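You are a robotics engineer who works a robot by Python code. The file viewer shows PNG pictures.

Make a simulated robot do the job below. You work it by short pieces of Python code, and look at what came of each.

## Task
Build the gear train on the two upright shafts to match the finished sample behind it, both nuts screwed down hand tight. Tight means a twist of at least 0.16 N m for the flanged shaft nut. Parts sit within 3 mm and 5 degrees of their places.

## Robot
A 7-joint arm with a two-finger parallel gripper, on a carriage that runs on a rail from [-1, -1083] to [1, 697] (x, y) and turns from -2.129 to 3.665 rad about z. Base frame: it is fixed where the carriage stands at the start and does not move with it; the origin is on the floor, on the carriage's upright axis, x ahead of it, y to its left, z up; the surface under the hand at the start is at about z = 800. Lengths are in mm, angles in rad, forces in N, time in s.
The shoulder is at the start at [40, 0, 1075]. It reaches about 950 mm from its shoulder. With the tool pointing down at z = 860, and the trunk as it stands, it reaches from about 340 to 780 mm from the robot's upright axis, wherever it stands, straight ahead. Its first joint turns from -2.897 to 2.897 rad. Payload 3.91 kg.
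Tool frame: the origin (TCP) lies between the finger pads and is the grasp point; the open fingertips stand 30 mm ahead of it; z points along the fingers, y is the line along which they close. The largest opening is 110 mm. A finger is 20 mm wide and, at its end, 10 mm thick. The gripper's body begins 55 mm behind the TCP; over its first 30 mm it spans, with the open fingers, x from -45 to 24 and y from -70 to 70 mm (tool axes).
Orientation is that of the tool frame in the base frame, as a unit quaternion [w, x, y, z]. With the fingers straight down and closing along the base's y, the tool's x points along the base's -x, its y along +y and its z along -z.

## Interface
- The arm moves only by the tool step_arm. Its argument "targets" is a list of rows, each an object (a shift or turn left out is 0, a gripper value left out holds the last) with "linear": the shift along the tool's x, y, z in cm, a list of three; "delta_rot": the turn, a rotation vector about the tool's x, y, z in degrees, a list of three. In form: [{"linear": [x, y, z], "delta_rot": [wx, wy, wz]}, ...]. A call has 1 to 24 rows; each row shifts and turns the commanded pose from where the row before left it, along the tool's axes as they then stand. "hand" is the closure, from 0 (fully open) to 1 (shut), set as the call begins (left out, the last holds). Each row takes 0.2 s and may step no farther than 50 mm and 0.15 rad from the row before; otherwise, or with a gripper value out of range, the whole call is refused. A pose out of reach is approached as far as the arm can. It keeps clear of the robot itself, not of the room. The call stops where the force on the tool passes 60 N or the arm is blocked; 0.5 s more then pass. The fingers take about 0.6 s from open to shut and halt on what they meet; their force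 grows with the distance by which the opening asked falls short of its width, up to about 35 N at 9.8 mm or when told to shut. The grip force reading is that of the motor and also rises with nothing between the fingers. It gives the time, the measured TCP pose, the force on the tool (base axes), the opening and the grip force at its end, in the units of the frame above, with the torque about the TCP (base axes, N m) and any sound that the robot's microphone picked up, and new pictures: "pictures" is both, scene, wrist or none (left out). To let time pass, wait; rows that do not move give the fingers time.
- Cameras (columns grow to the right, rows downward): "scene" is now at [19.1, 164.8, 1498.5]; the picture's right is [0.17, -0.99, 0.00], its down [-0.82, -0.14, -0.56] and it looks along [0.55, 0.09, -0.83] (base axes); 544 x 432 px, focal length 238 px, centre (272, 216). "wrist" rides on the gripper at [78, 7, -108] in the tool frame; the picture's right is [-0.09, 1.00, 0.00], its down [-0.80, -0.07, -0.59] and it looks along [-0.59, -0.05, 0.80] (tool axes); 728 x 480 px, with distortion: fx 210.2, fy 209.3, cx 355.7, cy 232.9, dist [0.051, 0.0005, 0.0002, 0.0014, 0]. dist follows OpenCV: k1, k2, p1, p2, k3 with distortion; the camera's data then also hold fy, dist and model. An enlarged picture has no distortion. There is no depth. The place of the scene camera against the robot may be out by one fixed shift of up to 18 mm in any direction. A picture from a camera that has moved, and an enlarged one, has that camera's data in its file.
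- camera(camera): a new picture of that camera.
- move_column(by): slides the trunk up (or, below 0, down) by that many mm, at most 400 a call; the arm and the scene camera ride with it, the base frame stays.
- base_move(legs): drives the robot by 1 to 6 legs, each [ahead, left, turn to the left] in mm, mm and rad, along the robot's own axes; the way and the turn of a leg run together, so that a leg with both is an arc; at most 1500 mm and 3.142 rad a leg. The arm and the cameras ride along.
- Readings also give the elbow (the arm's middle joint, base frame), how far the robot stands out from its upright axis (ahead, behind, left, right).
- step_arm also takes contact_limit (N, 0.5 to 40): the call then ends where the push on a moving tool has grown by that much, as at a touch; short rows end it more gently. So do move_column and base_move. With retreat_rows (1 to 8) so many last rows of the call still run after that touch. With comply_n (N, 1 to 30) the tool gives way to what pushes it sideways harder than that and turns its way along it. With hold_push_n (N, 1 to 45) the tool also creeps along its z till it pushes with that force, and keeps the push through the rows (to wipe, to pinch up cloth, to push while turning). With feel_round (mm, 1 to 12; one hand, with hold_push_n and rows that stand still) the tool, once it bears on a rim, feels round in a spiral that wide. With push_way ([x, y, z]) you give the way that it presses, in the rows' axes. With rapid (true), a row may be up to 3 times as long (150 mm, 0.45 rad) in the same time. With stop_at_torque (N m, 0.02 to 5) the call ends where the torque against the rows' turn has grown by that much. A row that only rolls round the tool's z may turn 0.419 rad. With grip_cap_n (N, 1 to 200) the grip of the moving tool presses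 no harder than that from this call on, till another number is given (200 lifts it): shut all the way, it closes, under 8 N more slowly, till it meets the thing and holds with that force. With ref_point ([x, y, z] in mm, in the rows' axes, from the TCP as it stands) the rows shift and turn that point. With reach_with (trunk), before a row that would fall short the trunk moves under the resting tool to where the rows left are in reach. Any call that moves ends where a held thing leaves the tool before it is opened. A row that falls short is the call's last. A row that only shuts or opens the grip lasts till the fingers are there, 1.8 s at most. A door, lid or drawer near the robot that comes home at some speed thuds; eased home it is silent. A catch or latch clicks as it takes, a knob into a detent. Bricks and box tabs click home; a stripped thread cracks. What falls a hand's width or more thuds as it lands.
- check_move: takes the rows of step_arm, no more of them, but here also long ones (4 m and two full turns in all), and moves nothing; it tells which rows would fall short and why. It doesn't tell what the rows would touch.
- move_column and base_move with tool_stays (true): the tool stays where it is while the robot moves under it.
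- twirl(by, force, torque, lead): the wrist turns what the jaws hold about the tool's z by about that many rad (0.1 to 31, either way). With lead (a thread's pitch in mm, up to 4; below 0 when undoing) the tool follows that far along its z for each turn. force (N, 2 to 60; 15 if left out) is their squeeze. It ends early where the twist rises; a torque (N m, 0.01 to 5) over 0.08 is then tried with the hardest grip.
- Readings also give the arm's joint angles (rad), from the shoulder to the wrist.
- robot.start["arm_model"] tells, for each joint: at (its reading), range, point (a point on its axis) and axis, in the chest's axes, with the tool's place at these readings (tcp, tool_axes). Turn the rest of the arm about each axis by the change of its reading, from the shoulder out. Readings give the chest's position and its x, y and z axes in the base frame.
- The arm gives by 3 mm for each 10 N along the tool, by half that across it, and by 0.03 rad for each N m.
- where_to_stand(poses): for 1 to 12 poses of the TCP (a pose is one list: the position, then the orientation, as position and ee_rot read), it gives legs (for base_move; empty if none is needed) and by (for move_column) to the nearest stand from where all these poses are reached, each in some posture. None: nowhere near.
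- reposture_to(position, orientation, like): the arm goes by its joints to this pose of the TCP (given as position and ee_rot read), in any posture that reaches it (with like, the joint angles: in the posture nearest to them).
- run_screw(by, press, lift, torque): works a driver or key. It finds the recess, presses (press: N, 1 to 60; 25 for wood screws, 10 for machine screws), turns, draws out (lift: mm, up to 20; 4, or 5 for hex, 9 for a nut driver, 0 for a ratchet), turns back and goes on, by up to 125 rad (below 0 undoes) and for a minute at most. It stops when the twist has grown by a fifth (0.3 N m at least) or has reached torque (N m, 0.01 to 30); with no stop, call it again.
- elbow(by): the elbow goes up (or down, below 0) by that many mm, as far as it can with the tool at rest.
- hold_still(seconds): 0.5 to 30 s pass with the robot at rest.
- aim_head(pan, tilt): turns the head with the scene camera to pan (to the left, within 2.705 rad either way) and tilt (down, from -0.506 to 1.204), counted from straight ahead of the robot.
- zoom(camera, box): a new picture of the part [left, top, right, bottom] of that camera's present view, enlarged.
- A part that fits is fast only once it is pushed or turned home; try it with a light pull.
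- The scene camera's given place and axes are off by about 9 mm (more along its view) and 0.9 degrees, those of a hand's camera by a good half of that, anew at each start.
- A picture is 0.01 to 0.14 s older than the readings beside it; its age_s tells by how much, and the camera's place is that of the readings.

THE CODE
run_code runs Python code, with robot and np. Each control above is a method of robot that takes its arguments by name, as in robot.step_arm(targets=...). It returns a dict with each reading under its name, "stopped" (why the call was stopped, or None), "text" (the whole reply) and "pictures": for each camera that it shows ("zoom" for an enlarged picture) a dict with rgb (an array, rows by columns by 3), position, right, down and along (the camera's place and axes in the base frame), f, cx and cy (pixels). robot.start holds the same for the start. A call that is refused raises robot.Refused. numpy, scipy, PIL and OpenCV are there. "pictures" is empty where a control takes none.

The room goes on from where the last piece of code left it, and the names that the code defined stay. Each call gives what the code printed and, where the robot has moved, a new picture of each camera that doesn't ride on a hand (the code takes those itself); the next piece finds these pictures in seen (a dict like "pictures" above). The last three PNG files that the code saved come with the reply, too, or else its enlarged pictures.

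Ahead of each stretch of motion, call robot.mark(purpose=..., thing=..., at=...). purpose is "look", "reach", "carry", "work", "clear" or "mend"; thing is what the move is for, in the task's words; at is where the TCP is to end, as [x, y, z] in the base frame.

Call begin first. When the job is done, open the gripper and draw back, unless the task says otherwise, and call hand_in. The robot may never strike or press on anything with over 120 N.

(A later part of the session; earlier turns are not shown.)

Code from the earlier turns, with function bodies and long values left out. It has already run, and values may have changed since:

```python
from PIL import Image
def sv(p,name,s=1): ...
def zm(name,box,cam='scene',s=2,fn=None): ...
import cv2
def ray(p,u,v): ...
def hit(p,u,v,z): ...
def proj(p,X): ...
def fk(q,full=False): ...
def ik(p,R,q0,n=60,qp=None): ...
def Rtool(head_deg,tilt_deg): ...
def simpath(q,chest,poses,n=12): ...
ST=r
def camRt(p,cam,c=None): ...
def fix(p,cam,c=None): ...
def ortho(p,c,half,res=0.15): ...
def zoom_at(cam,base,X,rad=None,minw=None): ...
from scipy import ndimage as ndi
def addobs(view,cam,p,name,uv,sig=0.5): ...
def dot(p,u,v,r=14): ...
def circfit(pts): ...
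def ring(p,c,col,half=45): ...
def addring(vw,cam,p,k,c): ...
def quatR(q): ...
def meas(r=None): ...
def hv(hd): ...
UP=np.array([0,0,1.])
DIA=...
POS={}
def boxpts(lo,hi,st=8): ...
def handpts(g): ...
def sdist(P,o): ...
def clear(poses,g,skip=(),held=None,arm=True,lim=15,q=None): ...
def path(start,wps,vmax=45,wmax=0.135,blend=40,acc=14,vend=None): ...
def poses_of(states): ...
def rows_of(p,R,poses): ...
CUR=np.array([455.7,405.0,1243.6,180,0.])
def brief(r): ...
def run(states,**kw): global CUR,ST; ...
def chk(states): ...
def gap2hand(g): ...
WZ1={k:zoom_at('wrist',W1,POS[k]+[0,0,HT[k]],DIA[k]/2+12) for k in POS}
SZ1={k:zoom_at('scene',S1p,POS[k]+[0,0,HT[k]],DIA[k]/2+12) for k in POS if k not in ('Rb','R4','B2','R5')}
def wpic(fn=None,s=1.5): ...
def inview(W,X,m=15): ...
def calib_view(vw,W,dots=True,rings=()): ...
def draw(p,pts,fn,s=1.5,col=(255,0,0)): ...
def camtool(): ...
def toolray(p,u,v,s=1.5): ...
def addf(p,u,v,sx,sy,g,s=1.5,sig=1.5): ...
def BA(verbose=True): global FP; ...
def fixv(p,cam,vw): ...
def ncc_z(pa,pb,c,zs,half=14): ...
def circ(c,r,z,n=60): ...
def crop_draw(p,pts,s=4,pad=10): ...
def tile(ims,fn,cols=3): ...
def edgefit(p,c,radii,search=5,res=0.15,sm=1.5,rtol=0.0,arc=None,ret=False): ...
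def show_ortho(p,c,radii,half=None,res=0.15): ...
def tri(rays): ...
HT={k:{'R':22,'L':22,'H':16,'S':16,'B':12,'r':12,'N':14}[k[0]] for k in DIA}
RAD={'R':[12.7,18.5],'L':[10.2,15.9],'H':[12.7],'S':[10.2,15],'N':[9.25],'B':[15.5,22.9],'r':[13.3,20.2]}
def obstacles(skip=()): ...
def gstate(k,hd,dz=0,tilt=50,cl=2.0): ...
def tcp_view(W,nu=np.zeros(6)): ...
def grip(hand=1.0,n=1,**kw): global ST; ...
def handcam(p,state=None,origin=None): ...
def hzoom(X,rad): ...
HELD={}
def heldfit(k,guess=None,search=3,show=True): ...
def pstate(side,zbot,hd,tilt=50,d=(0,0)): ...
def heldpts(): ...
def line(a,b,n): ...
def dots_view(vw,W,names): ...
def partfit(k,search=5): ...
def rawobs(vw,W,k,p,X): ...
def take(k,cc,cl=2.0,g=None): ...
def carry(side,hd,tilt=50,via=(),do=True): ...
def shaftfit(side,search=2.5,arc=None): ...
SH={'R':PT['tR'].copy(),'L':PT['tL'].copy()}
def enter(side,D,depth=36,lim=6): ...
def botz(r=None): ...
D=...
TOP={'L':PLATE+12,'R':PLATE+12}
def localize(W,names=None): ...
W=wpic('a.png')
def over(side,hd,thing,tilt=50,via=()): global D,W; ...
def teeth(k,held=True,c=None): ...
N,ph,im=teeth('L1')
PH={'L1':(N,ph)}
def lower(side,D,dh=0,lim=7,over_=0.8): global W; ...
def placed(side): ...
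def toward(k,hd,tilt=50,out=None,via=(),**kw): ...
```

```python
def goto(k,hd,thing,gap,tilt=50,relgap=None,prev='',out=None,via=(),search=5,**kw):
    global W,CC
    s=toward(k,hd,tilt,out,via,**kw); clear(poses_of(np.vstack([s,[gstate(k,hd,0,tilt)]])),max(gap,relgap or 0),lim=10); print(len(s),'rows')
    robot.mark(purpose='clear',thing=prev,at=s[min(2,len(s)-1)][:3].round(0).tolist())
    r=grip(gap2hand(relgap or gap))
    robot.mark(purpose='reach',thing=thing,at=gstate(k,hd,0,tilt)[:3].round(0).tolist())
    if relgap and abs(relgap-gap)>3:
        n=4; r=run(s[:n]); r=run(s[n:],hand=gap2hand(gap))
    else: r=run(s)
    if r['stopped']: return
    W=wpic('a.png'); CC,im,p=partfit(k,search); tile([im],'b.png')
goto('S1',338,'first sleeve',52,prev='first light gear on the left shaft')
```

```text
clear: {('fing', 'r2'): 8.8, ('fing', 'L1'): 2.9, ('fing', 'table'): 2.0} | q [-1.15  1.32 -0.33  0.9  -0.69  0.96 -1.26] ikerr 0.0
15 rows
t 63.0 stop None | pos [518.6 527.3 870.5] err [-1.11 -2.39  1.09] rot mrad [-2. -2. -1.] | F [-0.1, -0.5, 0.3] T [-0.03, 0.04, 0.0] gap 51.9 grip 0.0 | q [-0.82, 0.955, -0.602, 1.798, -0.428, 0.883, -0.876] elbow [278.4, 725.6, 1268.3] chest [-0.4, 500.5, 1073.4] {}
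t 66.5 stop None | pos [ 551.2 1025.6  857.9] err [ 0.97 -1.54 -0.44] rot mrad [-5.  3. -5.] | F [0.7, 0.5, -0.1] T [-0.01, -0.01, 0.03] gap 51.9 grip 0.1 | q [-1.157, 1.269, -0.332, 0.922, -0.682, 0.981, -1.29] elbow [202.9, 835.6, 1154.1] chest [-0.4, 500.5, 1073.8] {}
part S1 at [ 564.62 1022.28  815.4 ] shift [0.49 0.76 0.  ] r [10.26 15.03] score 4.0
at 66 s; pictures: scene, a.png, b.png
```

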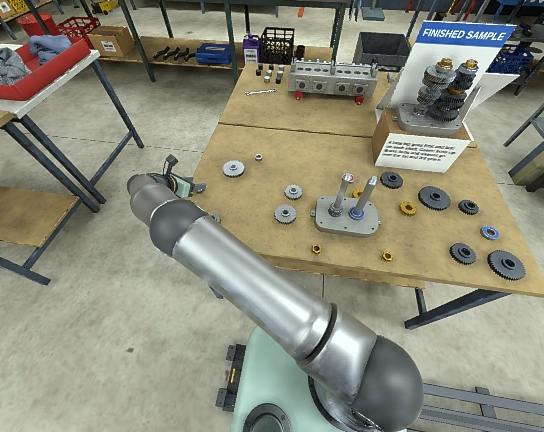

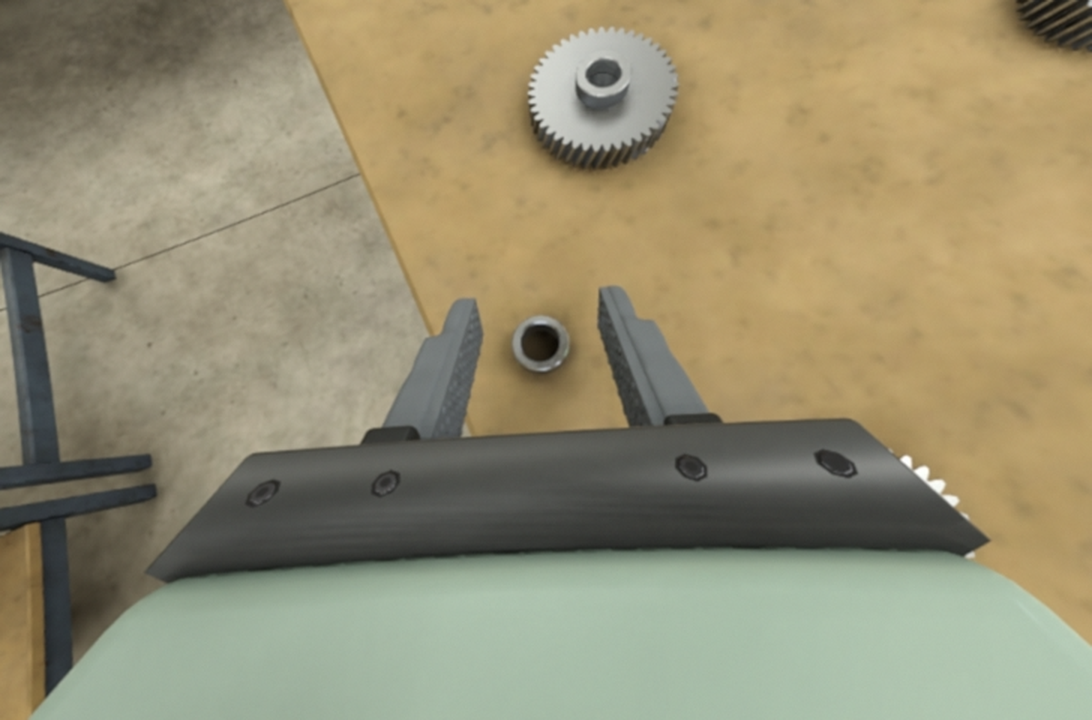

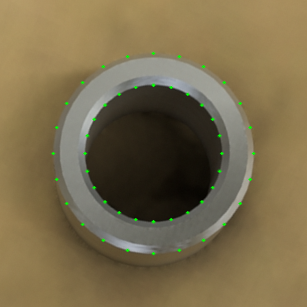

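```python
def take(k,cc,cl=2.0):
    POS[k][:2]=cc[:2]; gs=gstate(k,CUR[3],tilt=CUR[4],cl=cl)
    s=path(CUR,[np.r_[gs[:2],gs[2]+14,gs[3:]],gs],vmax=14,acc=7,vend=5,blend=8); clear(poses_of(s),ST['finger_gap'],lim=8)
    r=run(s)
    if r['stopped']: return
    r=grip(); ez=np.clip(0.5*(r['position'][2]-CUR[2]),-1,1)
    return heldfit(k,Rtool(*CUR[3:]).T@(POS[k]+[0,0,HT[k]]-CUR[:3]-[0,0,ez]))
im0=take('S1',CC)
assert 27<ST['finger_gap']<31
over('L',270,'first sleeve onto the left shaft')
```

```text
clear: {('fing', 'table'): 2.0} | q [-1.15  1.32 -0.33  0.89 -0.68  0.96 -1.26] ikerr 0.0
t 67.8 stop None | pos [ 551.4 1027.8  827.3] err [ 0.68 -0.1  -1.04] rot mrad [-5.  3. -5.] | F [-0.7, -0.1, 0.0] T [0.01, 0.01, -0.01] gap 51.9 grip 0.0 | q [-1.15, 1.333, -0.328, 0.876, -0.684, 0.972, -1.269] elbow [203.8, 836.5, 1132.0] chest [-0.4, 500.5, 1073.8] {}
t 68.8 stop None | pos [ 551.5 1027.7  827.3] err [ 0.78 -0.2  -1.04] rot mrad [-5.  3. -5.] | F [-0.2, -0.2, 0.0] T [-0.02, 0.03, 0.05] gap 28.1 grip 34.8 | q [-1.15, 1.333, -0.328, 0.874, -0.684, 0.972, -1.269] elbow [206.8, 838.7, 1128.6] chest [-0.4, 500.5, 1073.8] {}
held S1 rel [ 13.68  -5.56 -12.42] shift [-0.23  0.05  0.  ] r [10.27 15.04] score 3.5
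clear: {('fing', 'table'): 12.8, ('held', 'table'): 11.3, ('fing', 'shL'): 8.5, ('held', 'shL'): 6.0} | q [-0.87  0.62 -0.68  1.78 -0.51  1.16 -1.05] ikerr 0.0
18 rows
t 72.9 stop None | pos [ 521.2  525.4 1043.5] err [ 0.31 -1.65  0.57] rot mrad [-2.  1. -2.] | F [-0.1, 0.0, -1.1] T [0.05, 0.0, -0.03] gap 28.6 grip 35.4 | q [-0.867, 0.616, -0.674, 1.778, -0.518, 1.162, -1.042] elbow [214.9, 669.9, 1364.7] chest [-0.4, 500.4, 1073.2] {}
held S1 rel [ -0.03 -14.65 -12.42] shift [0.   0.11 0.  ] r [10.3 15. ] score 3.3
shaft L off [-0.73  0.91  0.  ] score 3.38
shaft R off [-0.46  0.74  0.  ] score 5.03
at 73 s; pictures: scene, a.png, b.png
```

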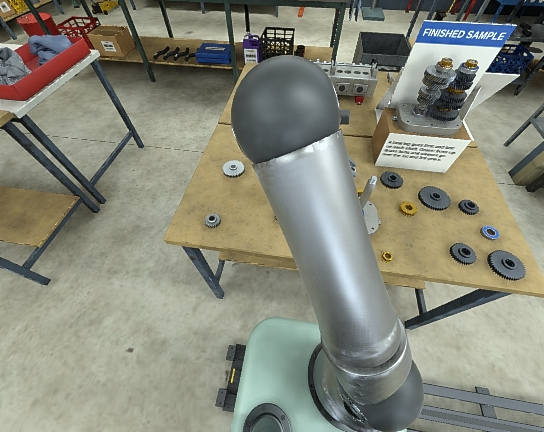

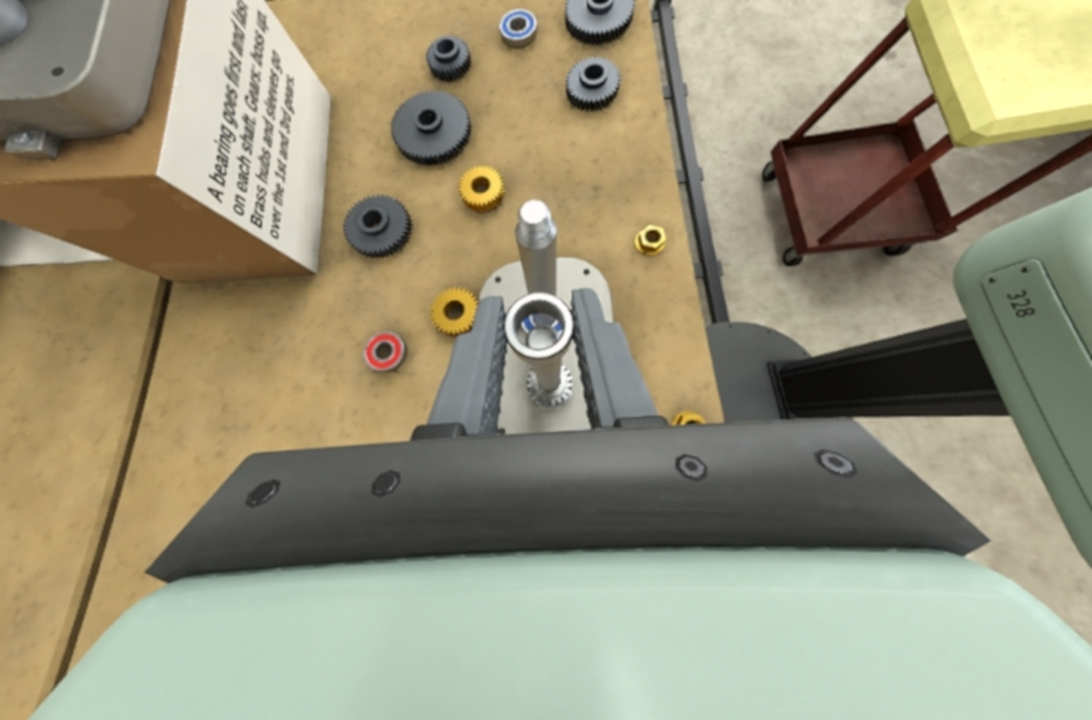

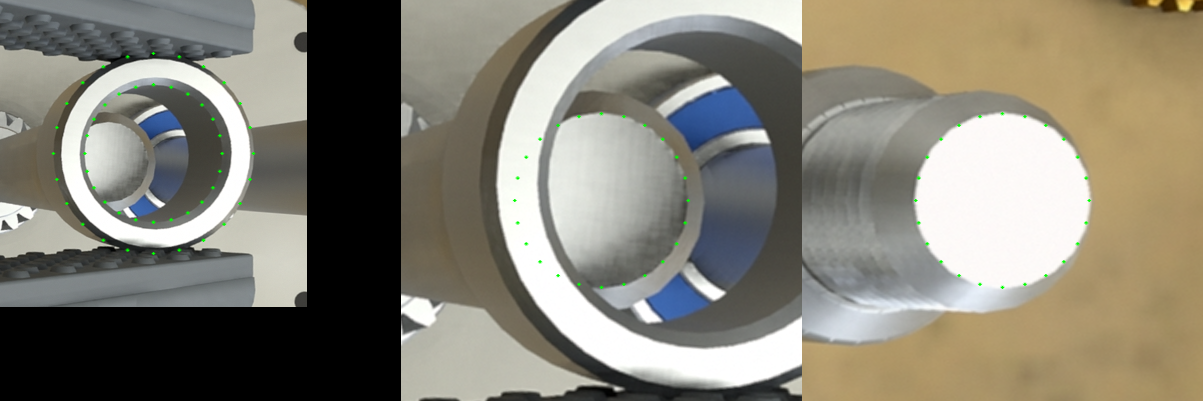

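```python
DB={'L':np.array([-0.1,0.4]),'R':np.array([0.,0.])}
def lower(side,D,dh=0,lim=7,over_=0.8):
    global W
    hd,tl=CUR[3]+dh,CUR[4]; z=SH[side][2]; seat=TOP[side]
    f=np.clip((z-seat-20)/100,0,1); D2=D*(1-f)+f*(0.4*D+DB[side])
    a=pstate(side,z+2,hd,tl,D); b=pstate(side,seat+3,hd,tl,D2); c=pstate(side,seat-over_,hd,tl,D2)
    n=min(18,max(3,int((a[2]-b[2])/5)))
    st=np.vstack([line(CUR,a,2 if abs(dh)>3 else 1),line(a,b,n),line(b,c,3)])
    clear(poses_of(st),ST['finger_gap']+12,skip=[HELD['k']],lim=10)
    r=run(st,contact_limit=lim); W=wpic('a.png')
    off=localize(W); k=HELD['k']
    print('bottom by reading',round(botz(),1),'by holes',None if off is None else round(CUR[2]+off[2]+(Rtool(*CUR[3:])@HELD['c'])[2]-HT[k],1),'seat',round(seat,1))
    return r
r=lower('L',D+[0,0.3])
```

```text
clear: {('fing', 'shL'): 9.6, ('fing', 'L1'): 0.7} | q [-0.81  0.9  -0.59  1.81 -0.46  0.92 -0.88] ikerr 0.0
t 79.7 stop None | pos [520.  525.8 889.9] err [-0.5  -2.02 -0.99] rot mrad [-3.  2. -2.] | F [-0.8, 3.0, 1.1] T [0.04, 0.02, 0.0] gap 28.6 grip 35.2 | q [-0.819, 0.908, -0.606, 1.806, -0.442, 0.913, -0.894] elbow [272.5, 720.4, 1285.5] chest [-0.5, 500.7, 1073.7] {}
holes 3 tool off [ 0.16 -1.37  0.73] resid 0.21
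bottom by reading 861.5 by holes 863.2 seat 863.3
at 80 s; pictures: scene, a.png
```

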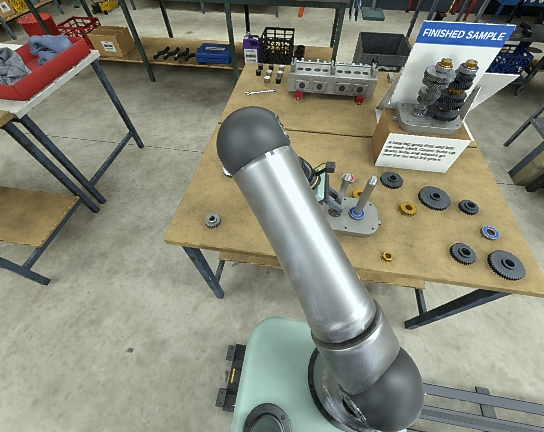

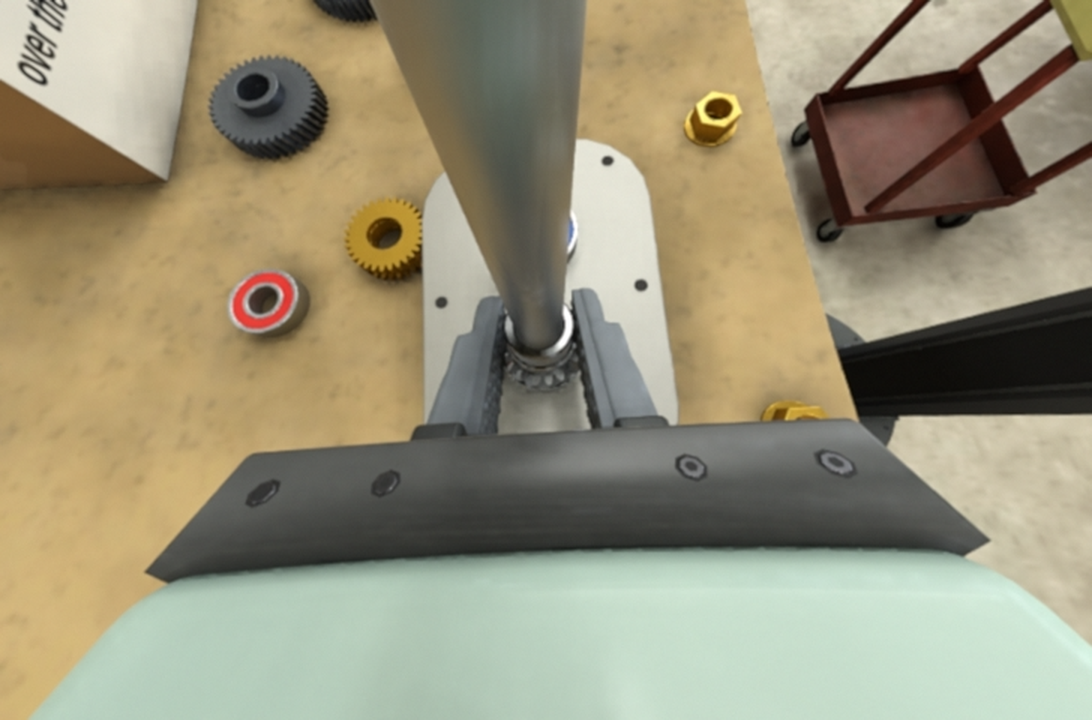

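```python
placed('L')
def count(p,c,Rg):
    a=np.linspace(0,2*np.pi,1440,endpoint=False); best=(0,0,0)
    for r in np.arange(Rg-4,Rg+4,0.5):
        uv=proj(p,np.stack([c[0]+r*np.cos(a),c[1]+r*np.sin(a),np.full(len(a),c[2])],1)).astype(np.float32)
        v=cv2.remap(p['rgb'],uv[None,:,0],uv[None,:,1],cv2.INTER_LINEAR)[0].astype(float)
        F=np.abs(np.fft.rfft(v,axis=0)).sum(1); n=15+np.argmax(F[15:70])
        if F[n]>best[0]: best=(F[n],n,r)
    return int(best[1]),best[2]
NT={}
for k in ['Ra','Rb','R3','R4','R5','L2','L3','L4','L5']:
    p=fixv(SZ1[k],'scene','s1') if k in SZ1 else fixv(WZ1[k],'wrist','w1')
    cc,rs,sc=edgefit(p,POS[k]+[0,0,22],RAD[k[0]],search=4,rtol=0.6,sm=2.5)
    n,r=count(p,cc-[0,0,8],DIA[k]/2); print(k,n,r,cc,round(sc,1)); NT[k]=n; POS[k][:2]=cc[:2]
for k,n in NT.items(): DIA[k]=2*n+4
for hd in (35,50,65):
    s1=path(CUR,[CUR+[0,45,38,0,0],[560,590,1075,215,20]],wmax=0.145,vend=30)
    s2=path(s1[-1],[[600,400,1100,150,10],gstate('Ra',hd,130,45),gstate('Ra',hd,30)],wmax=0.145,acc=30,vend=14,blend=80)
    ss=np.vstack([s1,s2,[gstate('Ra',hd)]]); print(hd,len(s1),len(s2)); clear(poses_of(ss),110,lim=25); chk(ss)
Image.new('RGB',(8,8)).save('a.png')
```

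```text
Ra 51 53.0 [655.85 143.98 821.4 ] 3.2
Rb 46 46.5 [414.06 -15.61 821.4 ] 3.7
R3 39 40.75 [725.35 288.   821.4 ] 3.2
R4 34 34.5 [434.13 104.67 821.4 ] 3.9
R5 28 29.5 [630.39  31.24 821.4 ] 2.8
L2 26 26.0 [433.89 927.   821.4 ] 4.2
L3 32 32.5 [604.55 662.83 821.4 ] 3.9
L4 38 38.0 [499.19 680.44 821.4 ] 4.1
L5 43 43.5 [692.01 916.8  821.4 ] 3.8
35 11 26
clear: {('fing', 'Ra'): 2.0, ('fing', 'R5'): 21.6, ('fing', 'table'): 2.0, ('body', 'R5'): 7.8} | q [ 0.47  1.29 -0.6   1.11  1.63  1.3   0.97] ikerr 0.0
every row is in reach
50 11 25
clear: {('fing', 'Ra'): 2.0, ('fing', 'table'): 2.0, ('body', 'R5'): 7.8} | q [ 0.56  1.41 -0.57  0.79  1.47  1.47  1.  ] ikerr 0.0
every row is in reach
65 11 23
clear: {('fing', 'Ra'): 2.0, ('fing', 'table'): 2.0, ('body', 'R5'): 7.8} | q [ 0.72  1.66 -0.52  0.14  1.35  1.69  1.17] ikerr 0.052
would fall short: row 22, 23, 24 (row 22: the arm is stretched; short by 12.0 mm and 0.017 rad; no clear posture reaches the last pose from here; it does with the tool turned by [-0.14, -0.314, -0.401] rad about the base axes; with reach_with the robot looks for a place from which the rows are in reach)
at 80 s; pictures: scene, a.png
```

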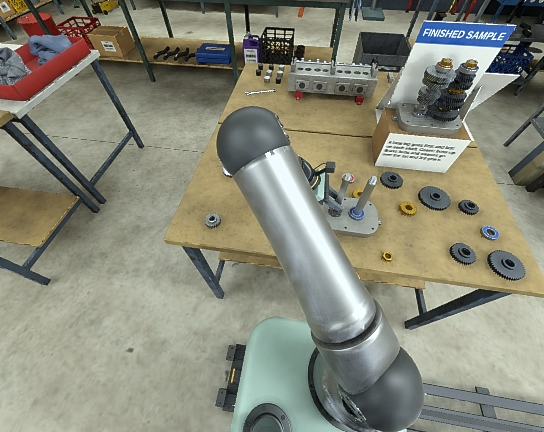

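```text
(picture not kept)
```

```python
def cross(k,hd,thing,gap,relgap,prev,tilt=50,search=5,dry=False,h1=None):
    """from one shaft over the top of both to a part on the other side"""
    global W,CC
    fromL=CUR[3]>180; a=CUR.copy(); a[:3]+=-45*hv(CUR[3])+38*UP
    if CUR[4]==0: a=CUR+[0,0,45,0,0]
    b=np.array([560,595,1080,h1 or 205,18.]) if fromL else np.array([545,375,1075,h1 or 155,18.])
    b[2]=max(b[2],a[2]+20)
    c=np.array([600,420,1100,145,10.]) if fromL else np.array([590,560,1100,215,10.])
    s1=path(CUR,[a,b],wmax=0.145,vend=30)
    s2=path(s1[-1],[c,gstate(k,hd,125,max(tilt-5,0)),gstate(k,hd,30,tilt)],wmax=0.145,acc=30,vend=14,blend=80)
    print(len(s1),len(s2),'rows'); q=clear(poses_of(s1),relgap,lim=10); ss=np.vstack([s2,[gstate(k,hd,0,tilt)]]); clear(poses_of(ss),gap,q=q)
    if dry: chk(np.vstack([s1,ss])); return
    robot.mark(purpose='clear',thing=prev,at=s1[-1][:3].round(0).tolist())
    grip(gap2hand(relgap)); r=run(s1)
    if r['stopped']: return
    robot.mark(purpose='reach',thing=thing,at=gstate(k,hd,0,tilt)[:3].round(0).tolist())
    r=run(s2,**({'hand':gap2hand(gap)} if abs(gap-relgap)>3 else {}))
    if r['stopped']: return
    W=wpic('a.png'); CC,im,p=partfit(k,search); tile([im,show_ortho(handcam(hzoom(CC-[0,0,8],DIA[k]/2+6)),CC-[0,0,8],[DIA[k]/2],res=0.25)],'b.png')
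cross('Ra',46,'first (largest) dark gear',110,44,'first sleeve on the left shaft',h1=200)
```

```text
13 23 rows
clear: {('fing', 'L1'): 7.4, ('fing', 'S1'): 6.6} | q [-0.6   0.67 -0.66  1.35  0.28  1.54 -0.4 ] ikerr 0.0
clear: {('fing', 'Ra'): 2.0, ('fing', 'table'): 2.0, ('body', 'R5'): 7.8} | q [ 0.53  1.37 -0.59  0.89  1.52  1.43  0.99] ikerr 0.0
t 80.4 stop None | pos [519.4 526.3 891.2] err [-1.1  -1.52  0.31] rot mrad [-3.  2. -2.] | F [1.0, 0.6, -0.4] T [-0.02, 0.01, 0.02] gap 44.7 grip 0.1 | q [-0.819, 0.909, -0.606, 1.806, -0.443, 0.913, -0.894] elbow [272.5, 720.4, 1285.5] chest [-0.4, 500.5, 1073.7] {}
t 83.5 stop None | pos [ 560.3  593.1 1080.2] err [ 0.3 -1.9  0.2] rot mrad [-2.  4. -1.] | F [-0.2, -0.1, 0.1] T [-0.02, 0.01, 0.02] gap 44.7 grip 0.1 | q [-0.592, 0.667, -0.639, 1.351, 0.271, 1.546, -0.394] elbow [267.2, 623.9, 1353.4] chest [-0.3, 500.4, 1072.9] {}
t 88.5 stop None | pos [645.6 129.8 859. ] err [ 0.17 -3.39  0.66] rot mrad [-5.  2. -2.] | F [-0.5, 0.2, -0.2] T [-0.02, 0.0, 0.0] gap 109.8 grip 0.1 | q [0.522, 1.312, -0.592, 0.93, 1.496, 1.44, 1.0] elbow [353.2, 292.0, 1140.8] chest [-0.1, 498.9, 1074.9] {}
part Ra at [656.78 146.67 821.4 ] shift [0.93 2.69 0.  ] r [12.91 18.16] score 3.2
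at 89 s; pictures: scene, a.png, b.png
```

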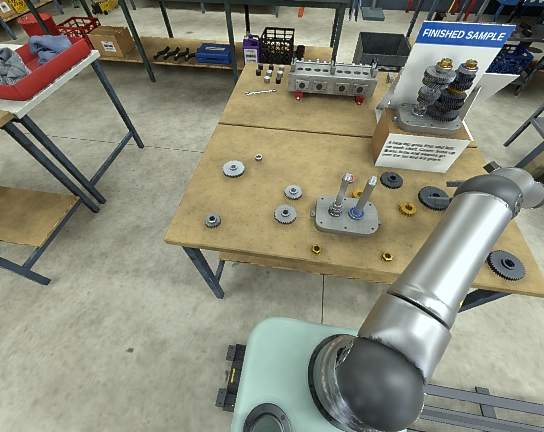

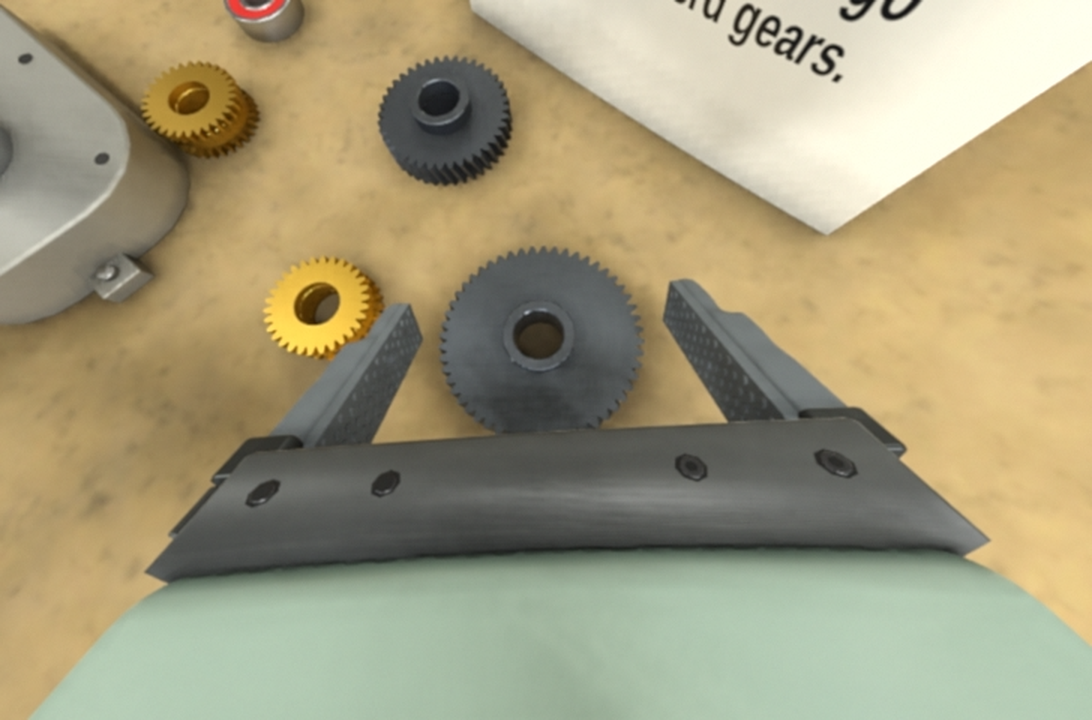

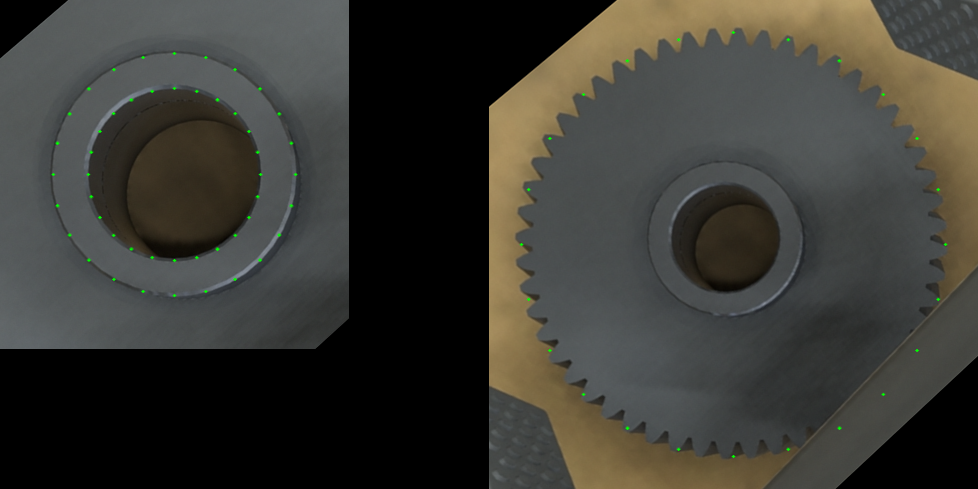

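```python
RAD['R']=[12.95,18.2]; DIA['Ra']=108; NT['L1']=20
def take(k,cc,cl=2.0,**kw):
    POS[k][:2]=cc[:2]; gs=gstate(k,CUR[3],tilt=CUR[4],cl=cl)
    s=path(CUR,[np.r_[gs[:2],gs[2]+17,gs[3:]],gs],vmax=14,acc=7,vend=5,blend=6); clear(poses_of(s),ST['finger_gap'],lim=8)
    r=run(s,**kw)
    if r['stopped']: return
    r=grip(); ez=np.clip(0.5*(r['position'][2]-CUR[2]),-1,1)
    return heldfit(k,Rtool(*CUR[3:]).T@(POS[k]+[0,0,HT[k]]-CUR[:3]-[0,0,ez]))
im0=take('Ra',CC,cl=1.7,contact_limit=6)
p=hzoom(POS['Ra']+[0,0,14],62); sv(p,'a.png',1.3)
s=carry('R',90); chk(s)
```

```text
clear: {('fing', 'Ra'): 0.8, ('fing', 'table'): 1.7, ('body', 'R5'): 7.5} | q [ 0.53  1.36 -0.58  0.91  1.51  1.42  0.98] ikerr 0.0
t 90.2 stop None | pos [647.5 133.7 828.6] err [ 1.14 -2.18  0.56] rot mrad [-6.  3. -5.] | F [0.4, -0.9, 0.8] T [0.0, 0.02, 0.01] gap 109.8 grip 0.0 | q [0.531, 1.361, -0.569, 0.906, 1.503, 1.41, 0.981] elbow [355.0, 291.1, 1123.1] chest [-0.1, 498.9, 1074.9] {}
t 91.1 stop None | pos [647.4 134.  828.5] err [ 1.04 -1.88  0.46] rot mrad [-7.  2.  2.] | F [0.2, 0.3, -0.8] T [-0.01, -0.05, 0.01] gap 102.0 grip 35.5 | q [0.532, 1.363, -0.567, 0.901, 1.497, 1.414, 0.979] elbow [354.1, 290.4, 1121.0] chest [-0.1, 498.9, 1074.9] {}
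held Ra rel [ 9.77 10.15 -6.87] shift [-0.65 -0.64  0.  ] r [12.94 18.25] score 2.8
clear: {('fing', 'table'): 11.9, ('held', 'table'): 10.0, ('held', 'shL'): 10.2} | q [-0.02  0.65 -0.64  1.71  1.02  1.64  0.6 ] ikerr 0.0
15 rows
every row is in reach
at 91 s; pictures: scene, a.png
```

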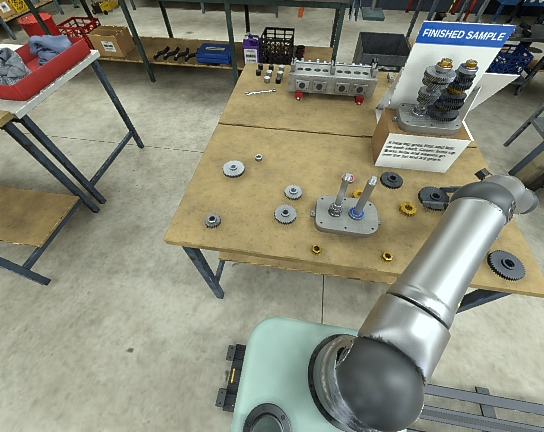

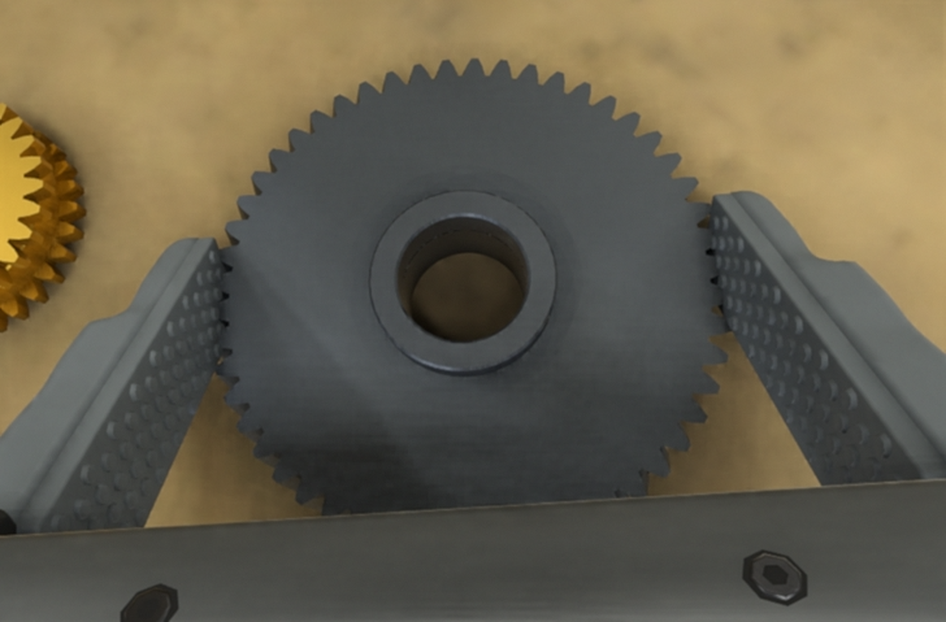

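```python
def carry(side,hd,tilt=50,via=(),hz=6):
    hov=pstate(side,SH[side][2]+hz,hd,tilt); k=HELD['k']
    back=CUR[:2]-hov[:2]; L=np.linalg.norm(back); back=back/L*min(L*0.85,DIA[k]/2+60)
    mid=hov.copy(); mid[:2]+=back; mid[2]+=26; mid[3:]+=(CUR[3:]-hov[3:])*0.15
    s=path(CUR,[CUR+[0,0,70,0,0]]+list(via)+[mid,hov+[0,0,20,0,0],hov],blend=[45]*(len(via)+2)+[16],vend=8,vmax=42 if DIA[k]<75 else 34,acc=14 if DIA[k]<75 else 9)
    clear(poses_of(s),ST['finger_gap'],skip=[k],held=heldpts()); print(len(s),'rows')
    return s
def over(side,hd,thing,tilt=50,via=(),hz=6):
    global W,D,DZ
    s=carry(side,hd,tilt,via,hz); k=HELD['k']
    robot.mark(purpose='carry',thing=thing,at=pstate(side,TOP[side],hd,tilt)[:3].round(0).tolist())
    r=run(s)
    if r['stopped']: return
    sight(side)
def sight(side):
    global W,D,DZ
    k=HELD['k']; hd=CUR[3]
    im=heldfit(k); W=wpic('a.png')
    o='L' if side=='R' else 'R'
    d,im1,p=shaftfit(side,arc=(hd-70,hd+70),search=3.5); ims=[im,im1]
    d2,im2,p2=shaftfit(o,search=6); ims.append(im2); D=d[:2].copy(); DZ=0
    X,e=tri([(SH[side],ray(p,*proj(p,SH[side]+d)[0])),(SH[o],ray(p2,*proj(p2,SH[o]+d2)[0]))]); print('tool off by two tops',X-p['position'],'resid',round(e,2))
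    if k[0] in 'RL':
        N,ph,im=teeth(k); PH[k]=(N,ph); ims.append(im)
    tile(ims,'b.png',2)
def teeth(k,held=True,c=None):
    c=(CUR[:3]+Rtool(*CUR[3:])@HELD['c']-[0,0,8]) if c is None else c
    R=DIA[k]/2; p=handcam(hzoom(c,R+3)); hd=CUR[3]
    a=np.radians(np.linspace(hd-50,hd+50,600))
    def prof(r):
        uv=proj(p,np.stack([c[0]+r*np.cos(a),c[1]+r*np.sin(a),np.full(len(a),c[2])],1)).astype(np.float32)
        return cv2.remap(p['rgb'],uv[None,:,0],uv[None,:,1],cv2.INTER_LINEAR)[0].astype(float)
    N=NT[k]; face=ndi.gaussian_filter1d(prof(R-5.8),12,axis=0)
    v=-np.minimum(np.linalg.norm(prof(R-1.6)-face,axis=1),50); v-=v.mean(); v*=np.hanning(len(v))
    ph=np.degrees(np.angle((v*np.exp(1j*N*a)).sum()))/N; res=(R+4)/200
    im=show_ortho(p,c,[],R+4,res); n0=im.shape[0]//2
    for t in np.radians(ph+np.arange(N)*360/N): cv2.circle(im,(int(n0-R*np.sin(t)/res),int(n0-R*np.cos(t)/res)),2,(0,255,0),-1)
    print('teeth',k,N,'phase',round(ph,2)); return N,ph,im
over('R',90,'first dark gear onto the right shaft',hz=10)
```

```text
clear: {('fing', 'table'): 8.4, ('body', 'R5'): 14.3, ('held', 'table'): 6.5, ('held', 'shL'): 13.0} | q [-0.02  0.64 -0.64  1.71  1.02  1.64  0.6 ] ikerr 0.0
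18 rows
t 95.0 stop None | pos [ 521.3  425.1 1048.4] err [ 0.51 -1.09  0.8 ] rot mrad [-6. -1. -4.] | F [0.3, 0.4, -8.3] T [-0.1, 0.01, 0.0] gap 102.0 grip 35.1 | q [-0.021, 0.637, -0.644, 1.71, 1.019, 1.635, 0.604] elbow [290.8, 484.1, 1364.1] chest [0.2, 498.9, 1074.8] {}
held Ra rel [-0.1  14.61 -6.87] shift [-0.07  0.52  0.  ] r [13.1  18.31] score 2.6
shaft R off [-0.73  1.92  0.  ] score 1.79
shaft L off [-1.13  2.42  0.  ] score 2.8
tool off by two tops [ 0.89 -1.63 -1.05] resid 0.2
teeth Ra 51 phase -1.13
at 95 s; pictures: scene, a.png, b.png
```

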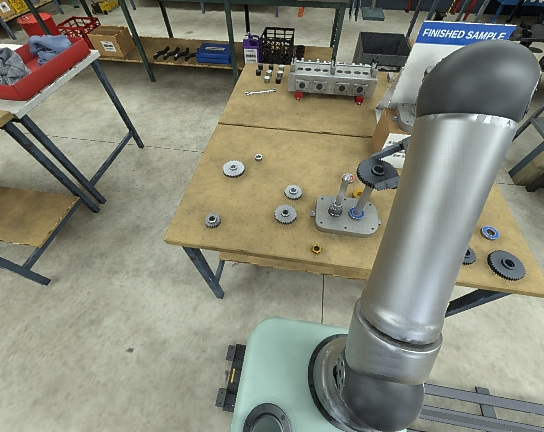

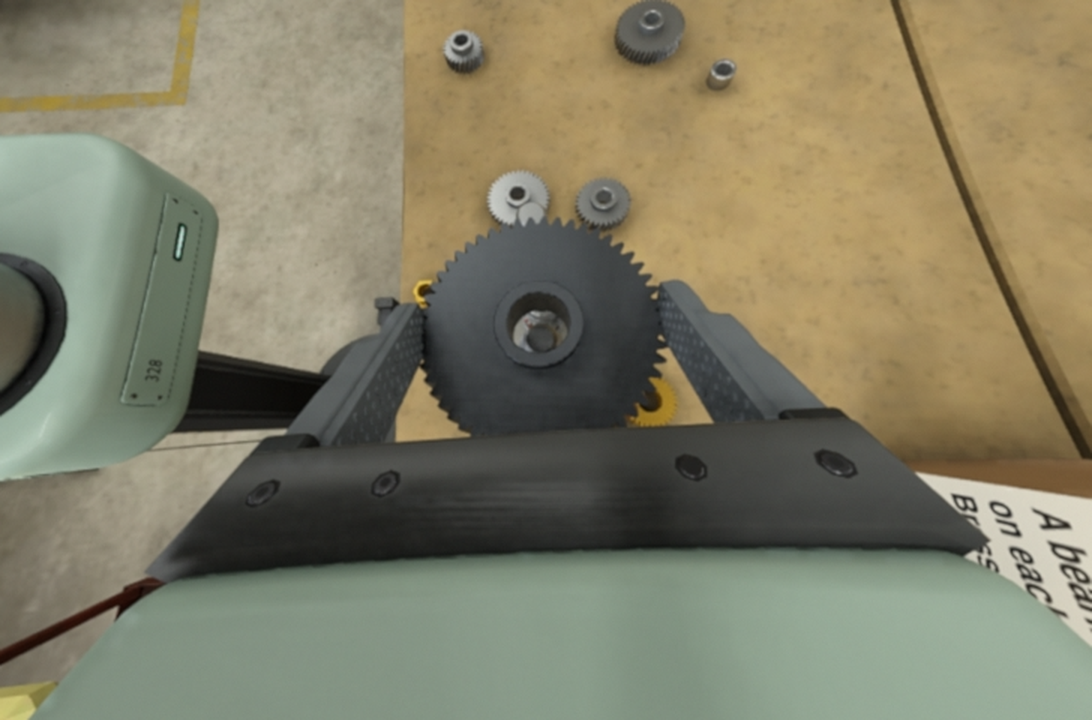

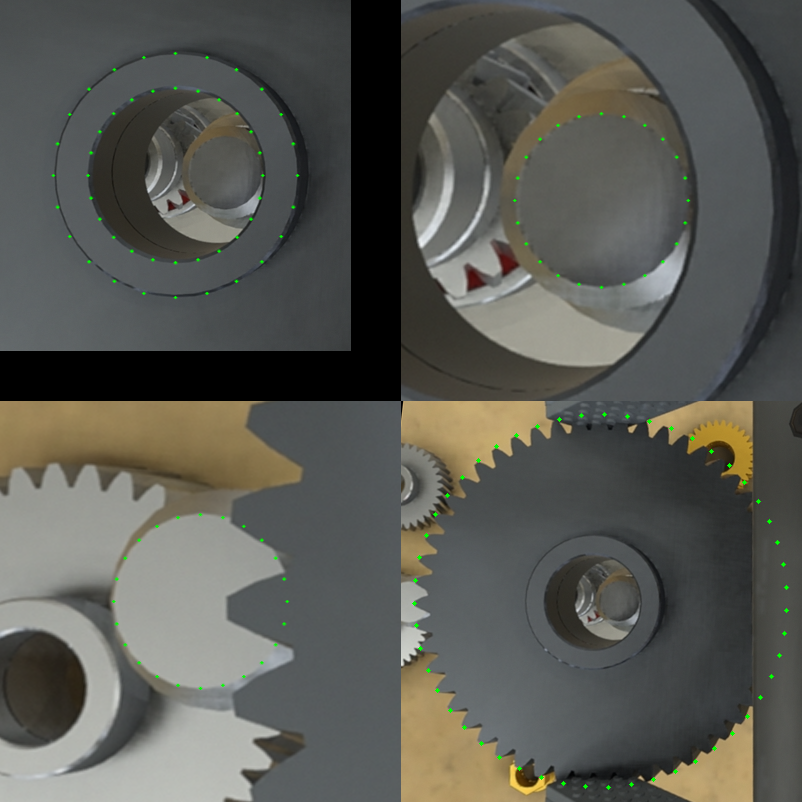

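```python
def meshturn(k,other):
    """turn of the held gear k (degrees) that puts its teeth in the gaps of the seated one"""
    f=lambda n:((270 if n[0]=='L' else 90)-PH[n][1])*PH[n][0]/360
    e=(f(k)+f(other)-0.5+0.5)%1-0.5; dh=e*360/PH[k][0]; print('mesh turn',round(dh,2)); return dh
DB={'L':np.array([-0.1,0.7]),'R':np.array([-0.1,0.7])}
dh=meshturn('Ra','L1')
r=lower('R',np.array([-0.8,1.7]),dh=dh,lim=9,over_=0.5)
```

```text
mesh turn 0.48
clear: {} | q [ 0.05  0.96 -0.53  1.73  1.16  1.47  0.34] ikerr 0.0
t 102.8 stop None | pos [520.1 424.7 871.2] err [-0.47 -2.35  1.56] rot mrad [ 2. -2. -1.] | F [0.9, 5.3, -3.4] T [-0.02, 0.02, -0.01] gap 102.0 grip 34.9 | q [0.051, 0.956, -0.541, 1.726, 1.161, 1.473, 0.337] elbow [369.0, 462.9, 1265.3] chest [-0.1, 498.5, 1074.5] {}
too few holes 1
bottom by reading 842.4 by holes None seat 841.3
at 103 s; pictures: scene, a.png
```

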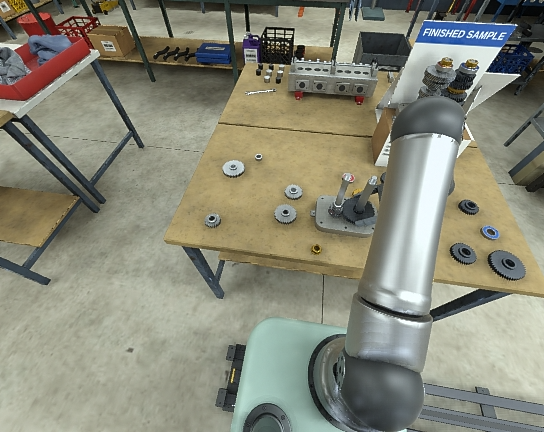

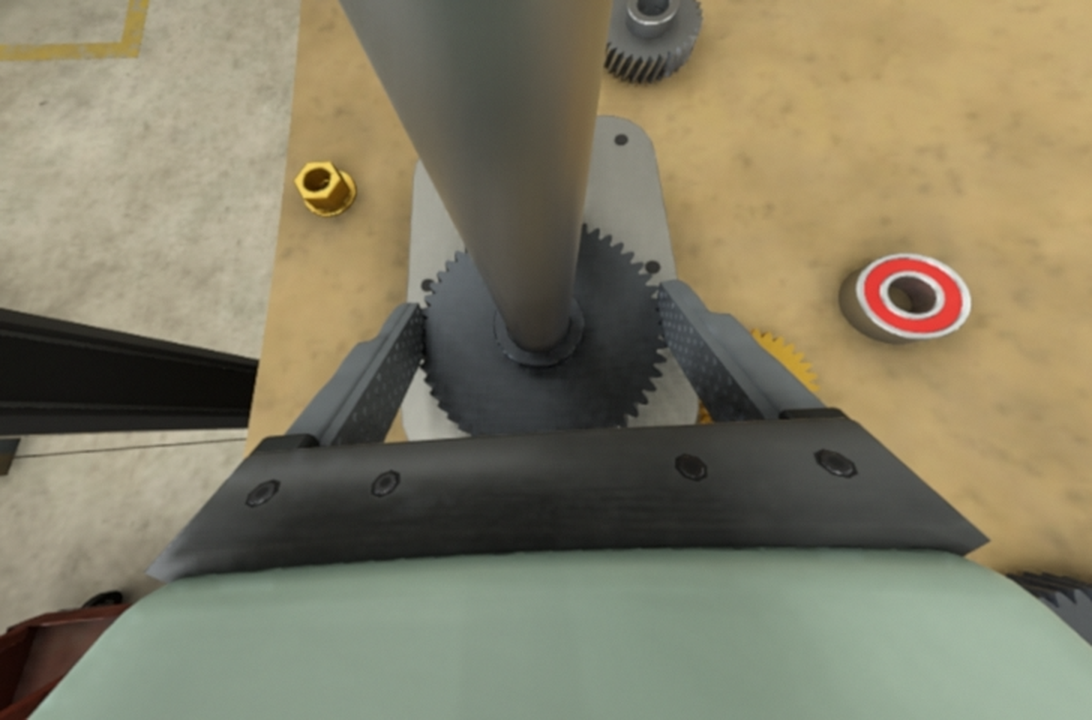

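```python
placed('R')
CUR[:3]+=[0.2,-1.8,0.3]; DB={'L':np.zeros(2),'R':np.zeros(2)}
POS['H1'][:2]+=[0.5,1]; POS['H2'][:2]+=[0.5,1]
goto('H1',72,'first brass hub',74,relgap=110,prev='first dark gear on the right shaft')
def scheck(k,side,fn='c.png'):
    S=robot.camera(camera='scene')['pictures']['scene']
    p=fix(zoom_at('scene',S,np.r_[(SH['L'][:2]+SH['R'][:2])/2,TOP[side]-10],75),'scene')
    pts=np.vstack([circ(SH[s_],{'L':15.8,'R':18.3}[s_],TOP[s_],24) for s_ in 'LR'])
    draw(p,pts,fn,2,(0,255,0)); return p
scheck('Ra','R');
```

```text
clear: {('fing', 'Ra'): 0.9, ('fing', 'table'): 2.0} | q [ 0.4   1.25 -0.56  1.18  1.29  1.58  0.6 ] ikerr 0.0
9 rows
t 104.2 stop None | pos [520.4 424.4 871.5] err [-0.37 -0.85  1.56] rot mrad [-3. -2.  2.] | F [-0.4, 0.4, 0.8] T [-0.01, 0.01, -0.04] gap 110.2 grip 0.1 | q [0.051, 0.956, -0.541, 1.726, 1.161, 1.471, 0.339] elbow [368.9, 465.3, 1268.4] chest [-0.2, 498.1, 1074.5] {}
t 105.5 stop None | pos [539.  336.  910.9] err [-1.3  -0.41  0.89] rot mrad [-5.  3. -1.] | F [-0.2, 0.2, -0.1] T [-0.01, -0.02, -0.04] gap 110.2 grip 0.0 | q [0.185, 0.963, -0.6, 1.569, 1.147, 1.588, 0.45] elbow [361.6, 419.3, 1266.9] chest [1.2, 500.0, 1073.2] {}
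t 106.9 stop None | pos [585.6 233.6 858.3] err [ 0.57 -0.39 -0.04] rot mrad [-1. -0.  6.] | F [0.6, 0.9, -0.2] T [0.01, 0.02, 0.0] gap 73.9 grip 0.1 | q [0.389, 1.196, -0.574, 1.206, 1.269, 1.609, 0.614] elbow [372.7, 341.6, 1181.7] chest [-0.4, 499.7, 1072.3] {}
part H1 at [589.66 249.31 815.4 ] shift [-0.01  1.05  0.  ] r [12.76] score 4.9
at 107 s; pictures: scene, a.png, b.png, c.png
```

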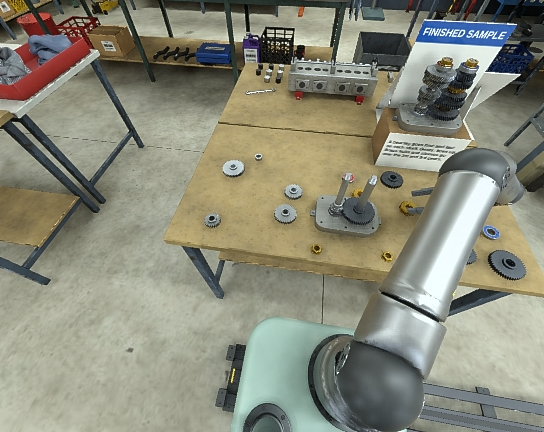

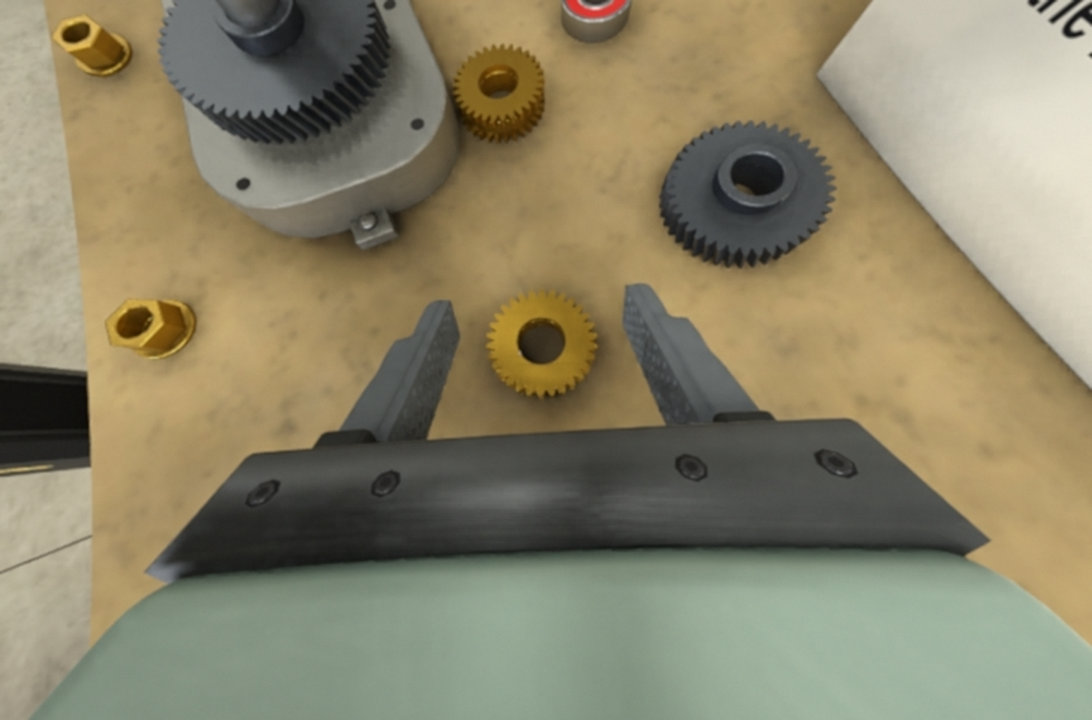

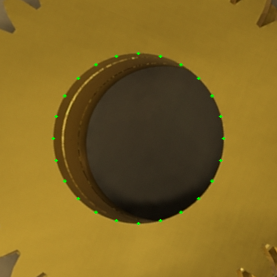

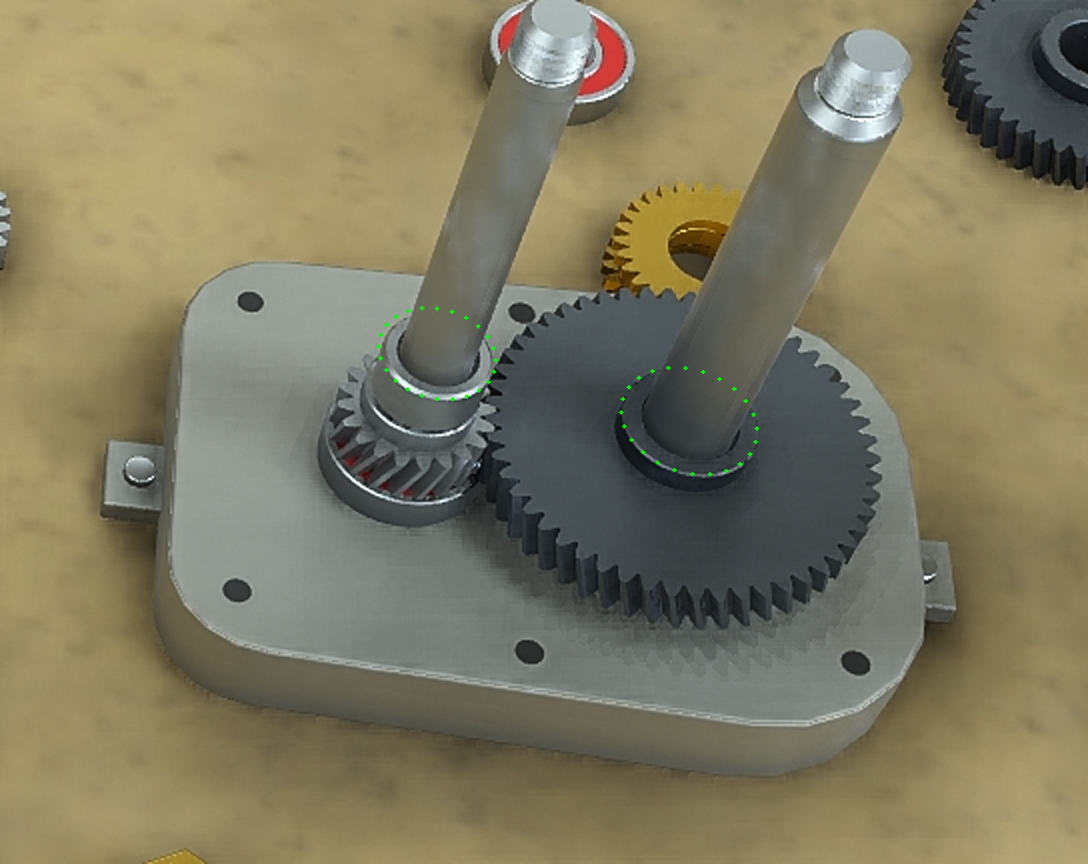

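```python
im0=take('H1',CC)
assert 48<ST['finger_gap']<60
over('R',90,'first brass hub onto the right shaft')
```

```text
clear: {('fing', 'H1'): 8.0, ('fing', 'table'): 2.0} | q [ 0.4   1.25 -0.56  1.18  1.29  1.58  0.6 ] ikerr 0.0
t 108.2 stop None | pos [585.  234.5 830. ] err [-0.02 -0.54  1.66] rot mrad [-3. -1.  5.] | F [0.1, -0.2, -0.1] T [-0.04, 0.01, 0.02] gap 73.9 grip 0.1 | q [0.401, 1.244, -0.553, 1.187, 1.278, 1.58, 0.595] elbow [374.1, 337.6, 1164.3] chest [-0.3, 499.8, 1072.2] {}
t 109.1 stop None | pos [585.  234.5 829.9] err [-0.02 -0.54  1.56] rot mrad [-3. -2.  7.] | F [-0.3, -0.3, 0.0] T [0.0, 0.0, -0.01] gap 54.9 grip 34.8 | q [0.401, 1.244, -0.553, 1.187, 1.279, 1.58, 0.595] elbow [374.1, 337.6, 1164.3] chest [-0.3, 499.8, 1072.2] {}
held H1 rel [  4.81  14.46 -13.72] shift [0.17 0.19 0.  ] r [12.83] score 4.7
clear: {('fing', 'table'): 12.6, ('held', 'table'): 9.9, ('held', 'shR'): 9.1} | q [-0.01  0.64 -0.63  1.71  1.02  1.64  0.6 ] ikerr 0.0
13 rows
t 112.1 stop None | pos [ 520.1  427.2 1043.9] err [-0.57  2.16 -0.55] rot mrad [-6. -3. -1.] | F [-0.1, 0.6, -2.1] T [-0.01, -0.05, 0.02] gap 54.9 grip 35.3 | q [-0.016, 0.637, -0.634, 1.717, 1.016, 1.627, 0.597] elbow [293.3, 481.5, 1360.9] chest [0.4, 499.0, 1075.3] {}
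held H1 rel [  0.1   15.19 -13.72] shift [-0.   -0.04  0.  ] r [12.86] score 4.1
shaft R off [-0.63  2.59  0.  ] score 1.96
shaft L off [0.54 1.03 0.  ] score 3.03
tool off by two tops [ 0.14 -3.52  3.24] resid 0.6
at 112 s; pictures: scene, a.png, b.png
```

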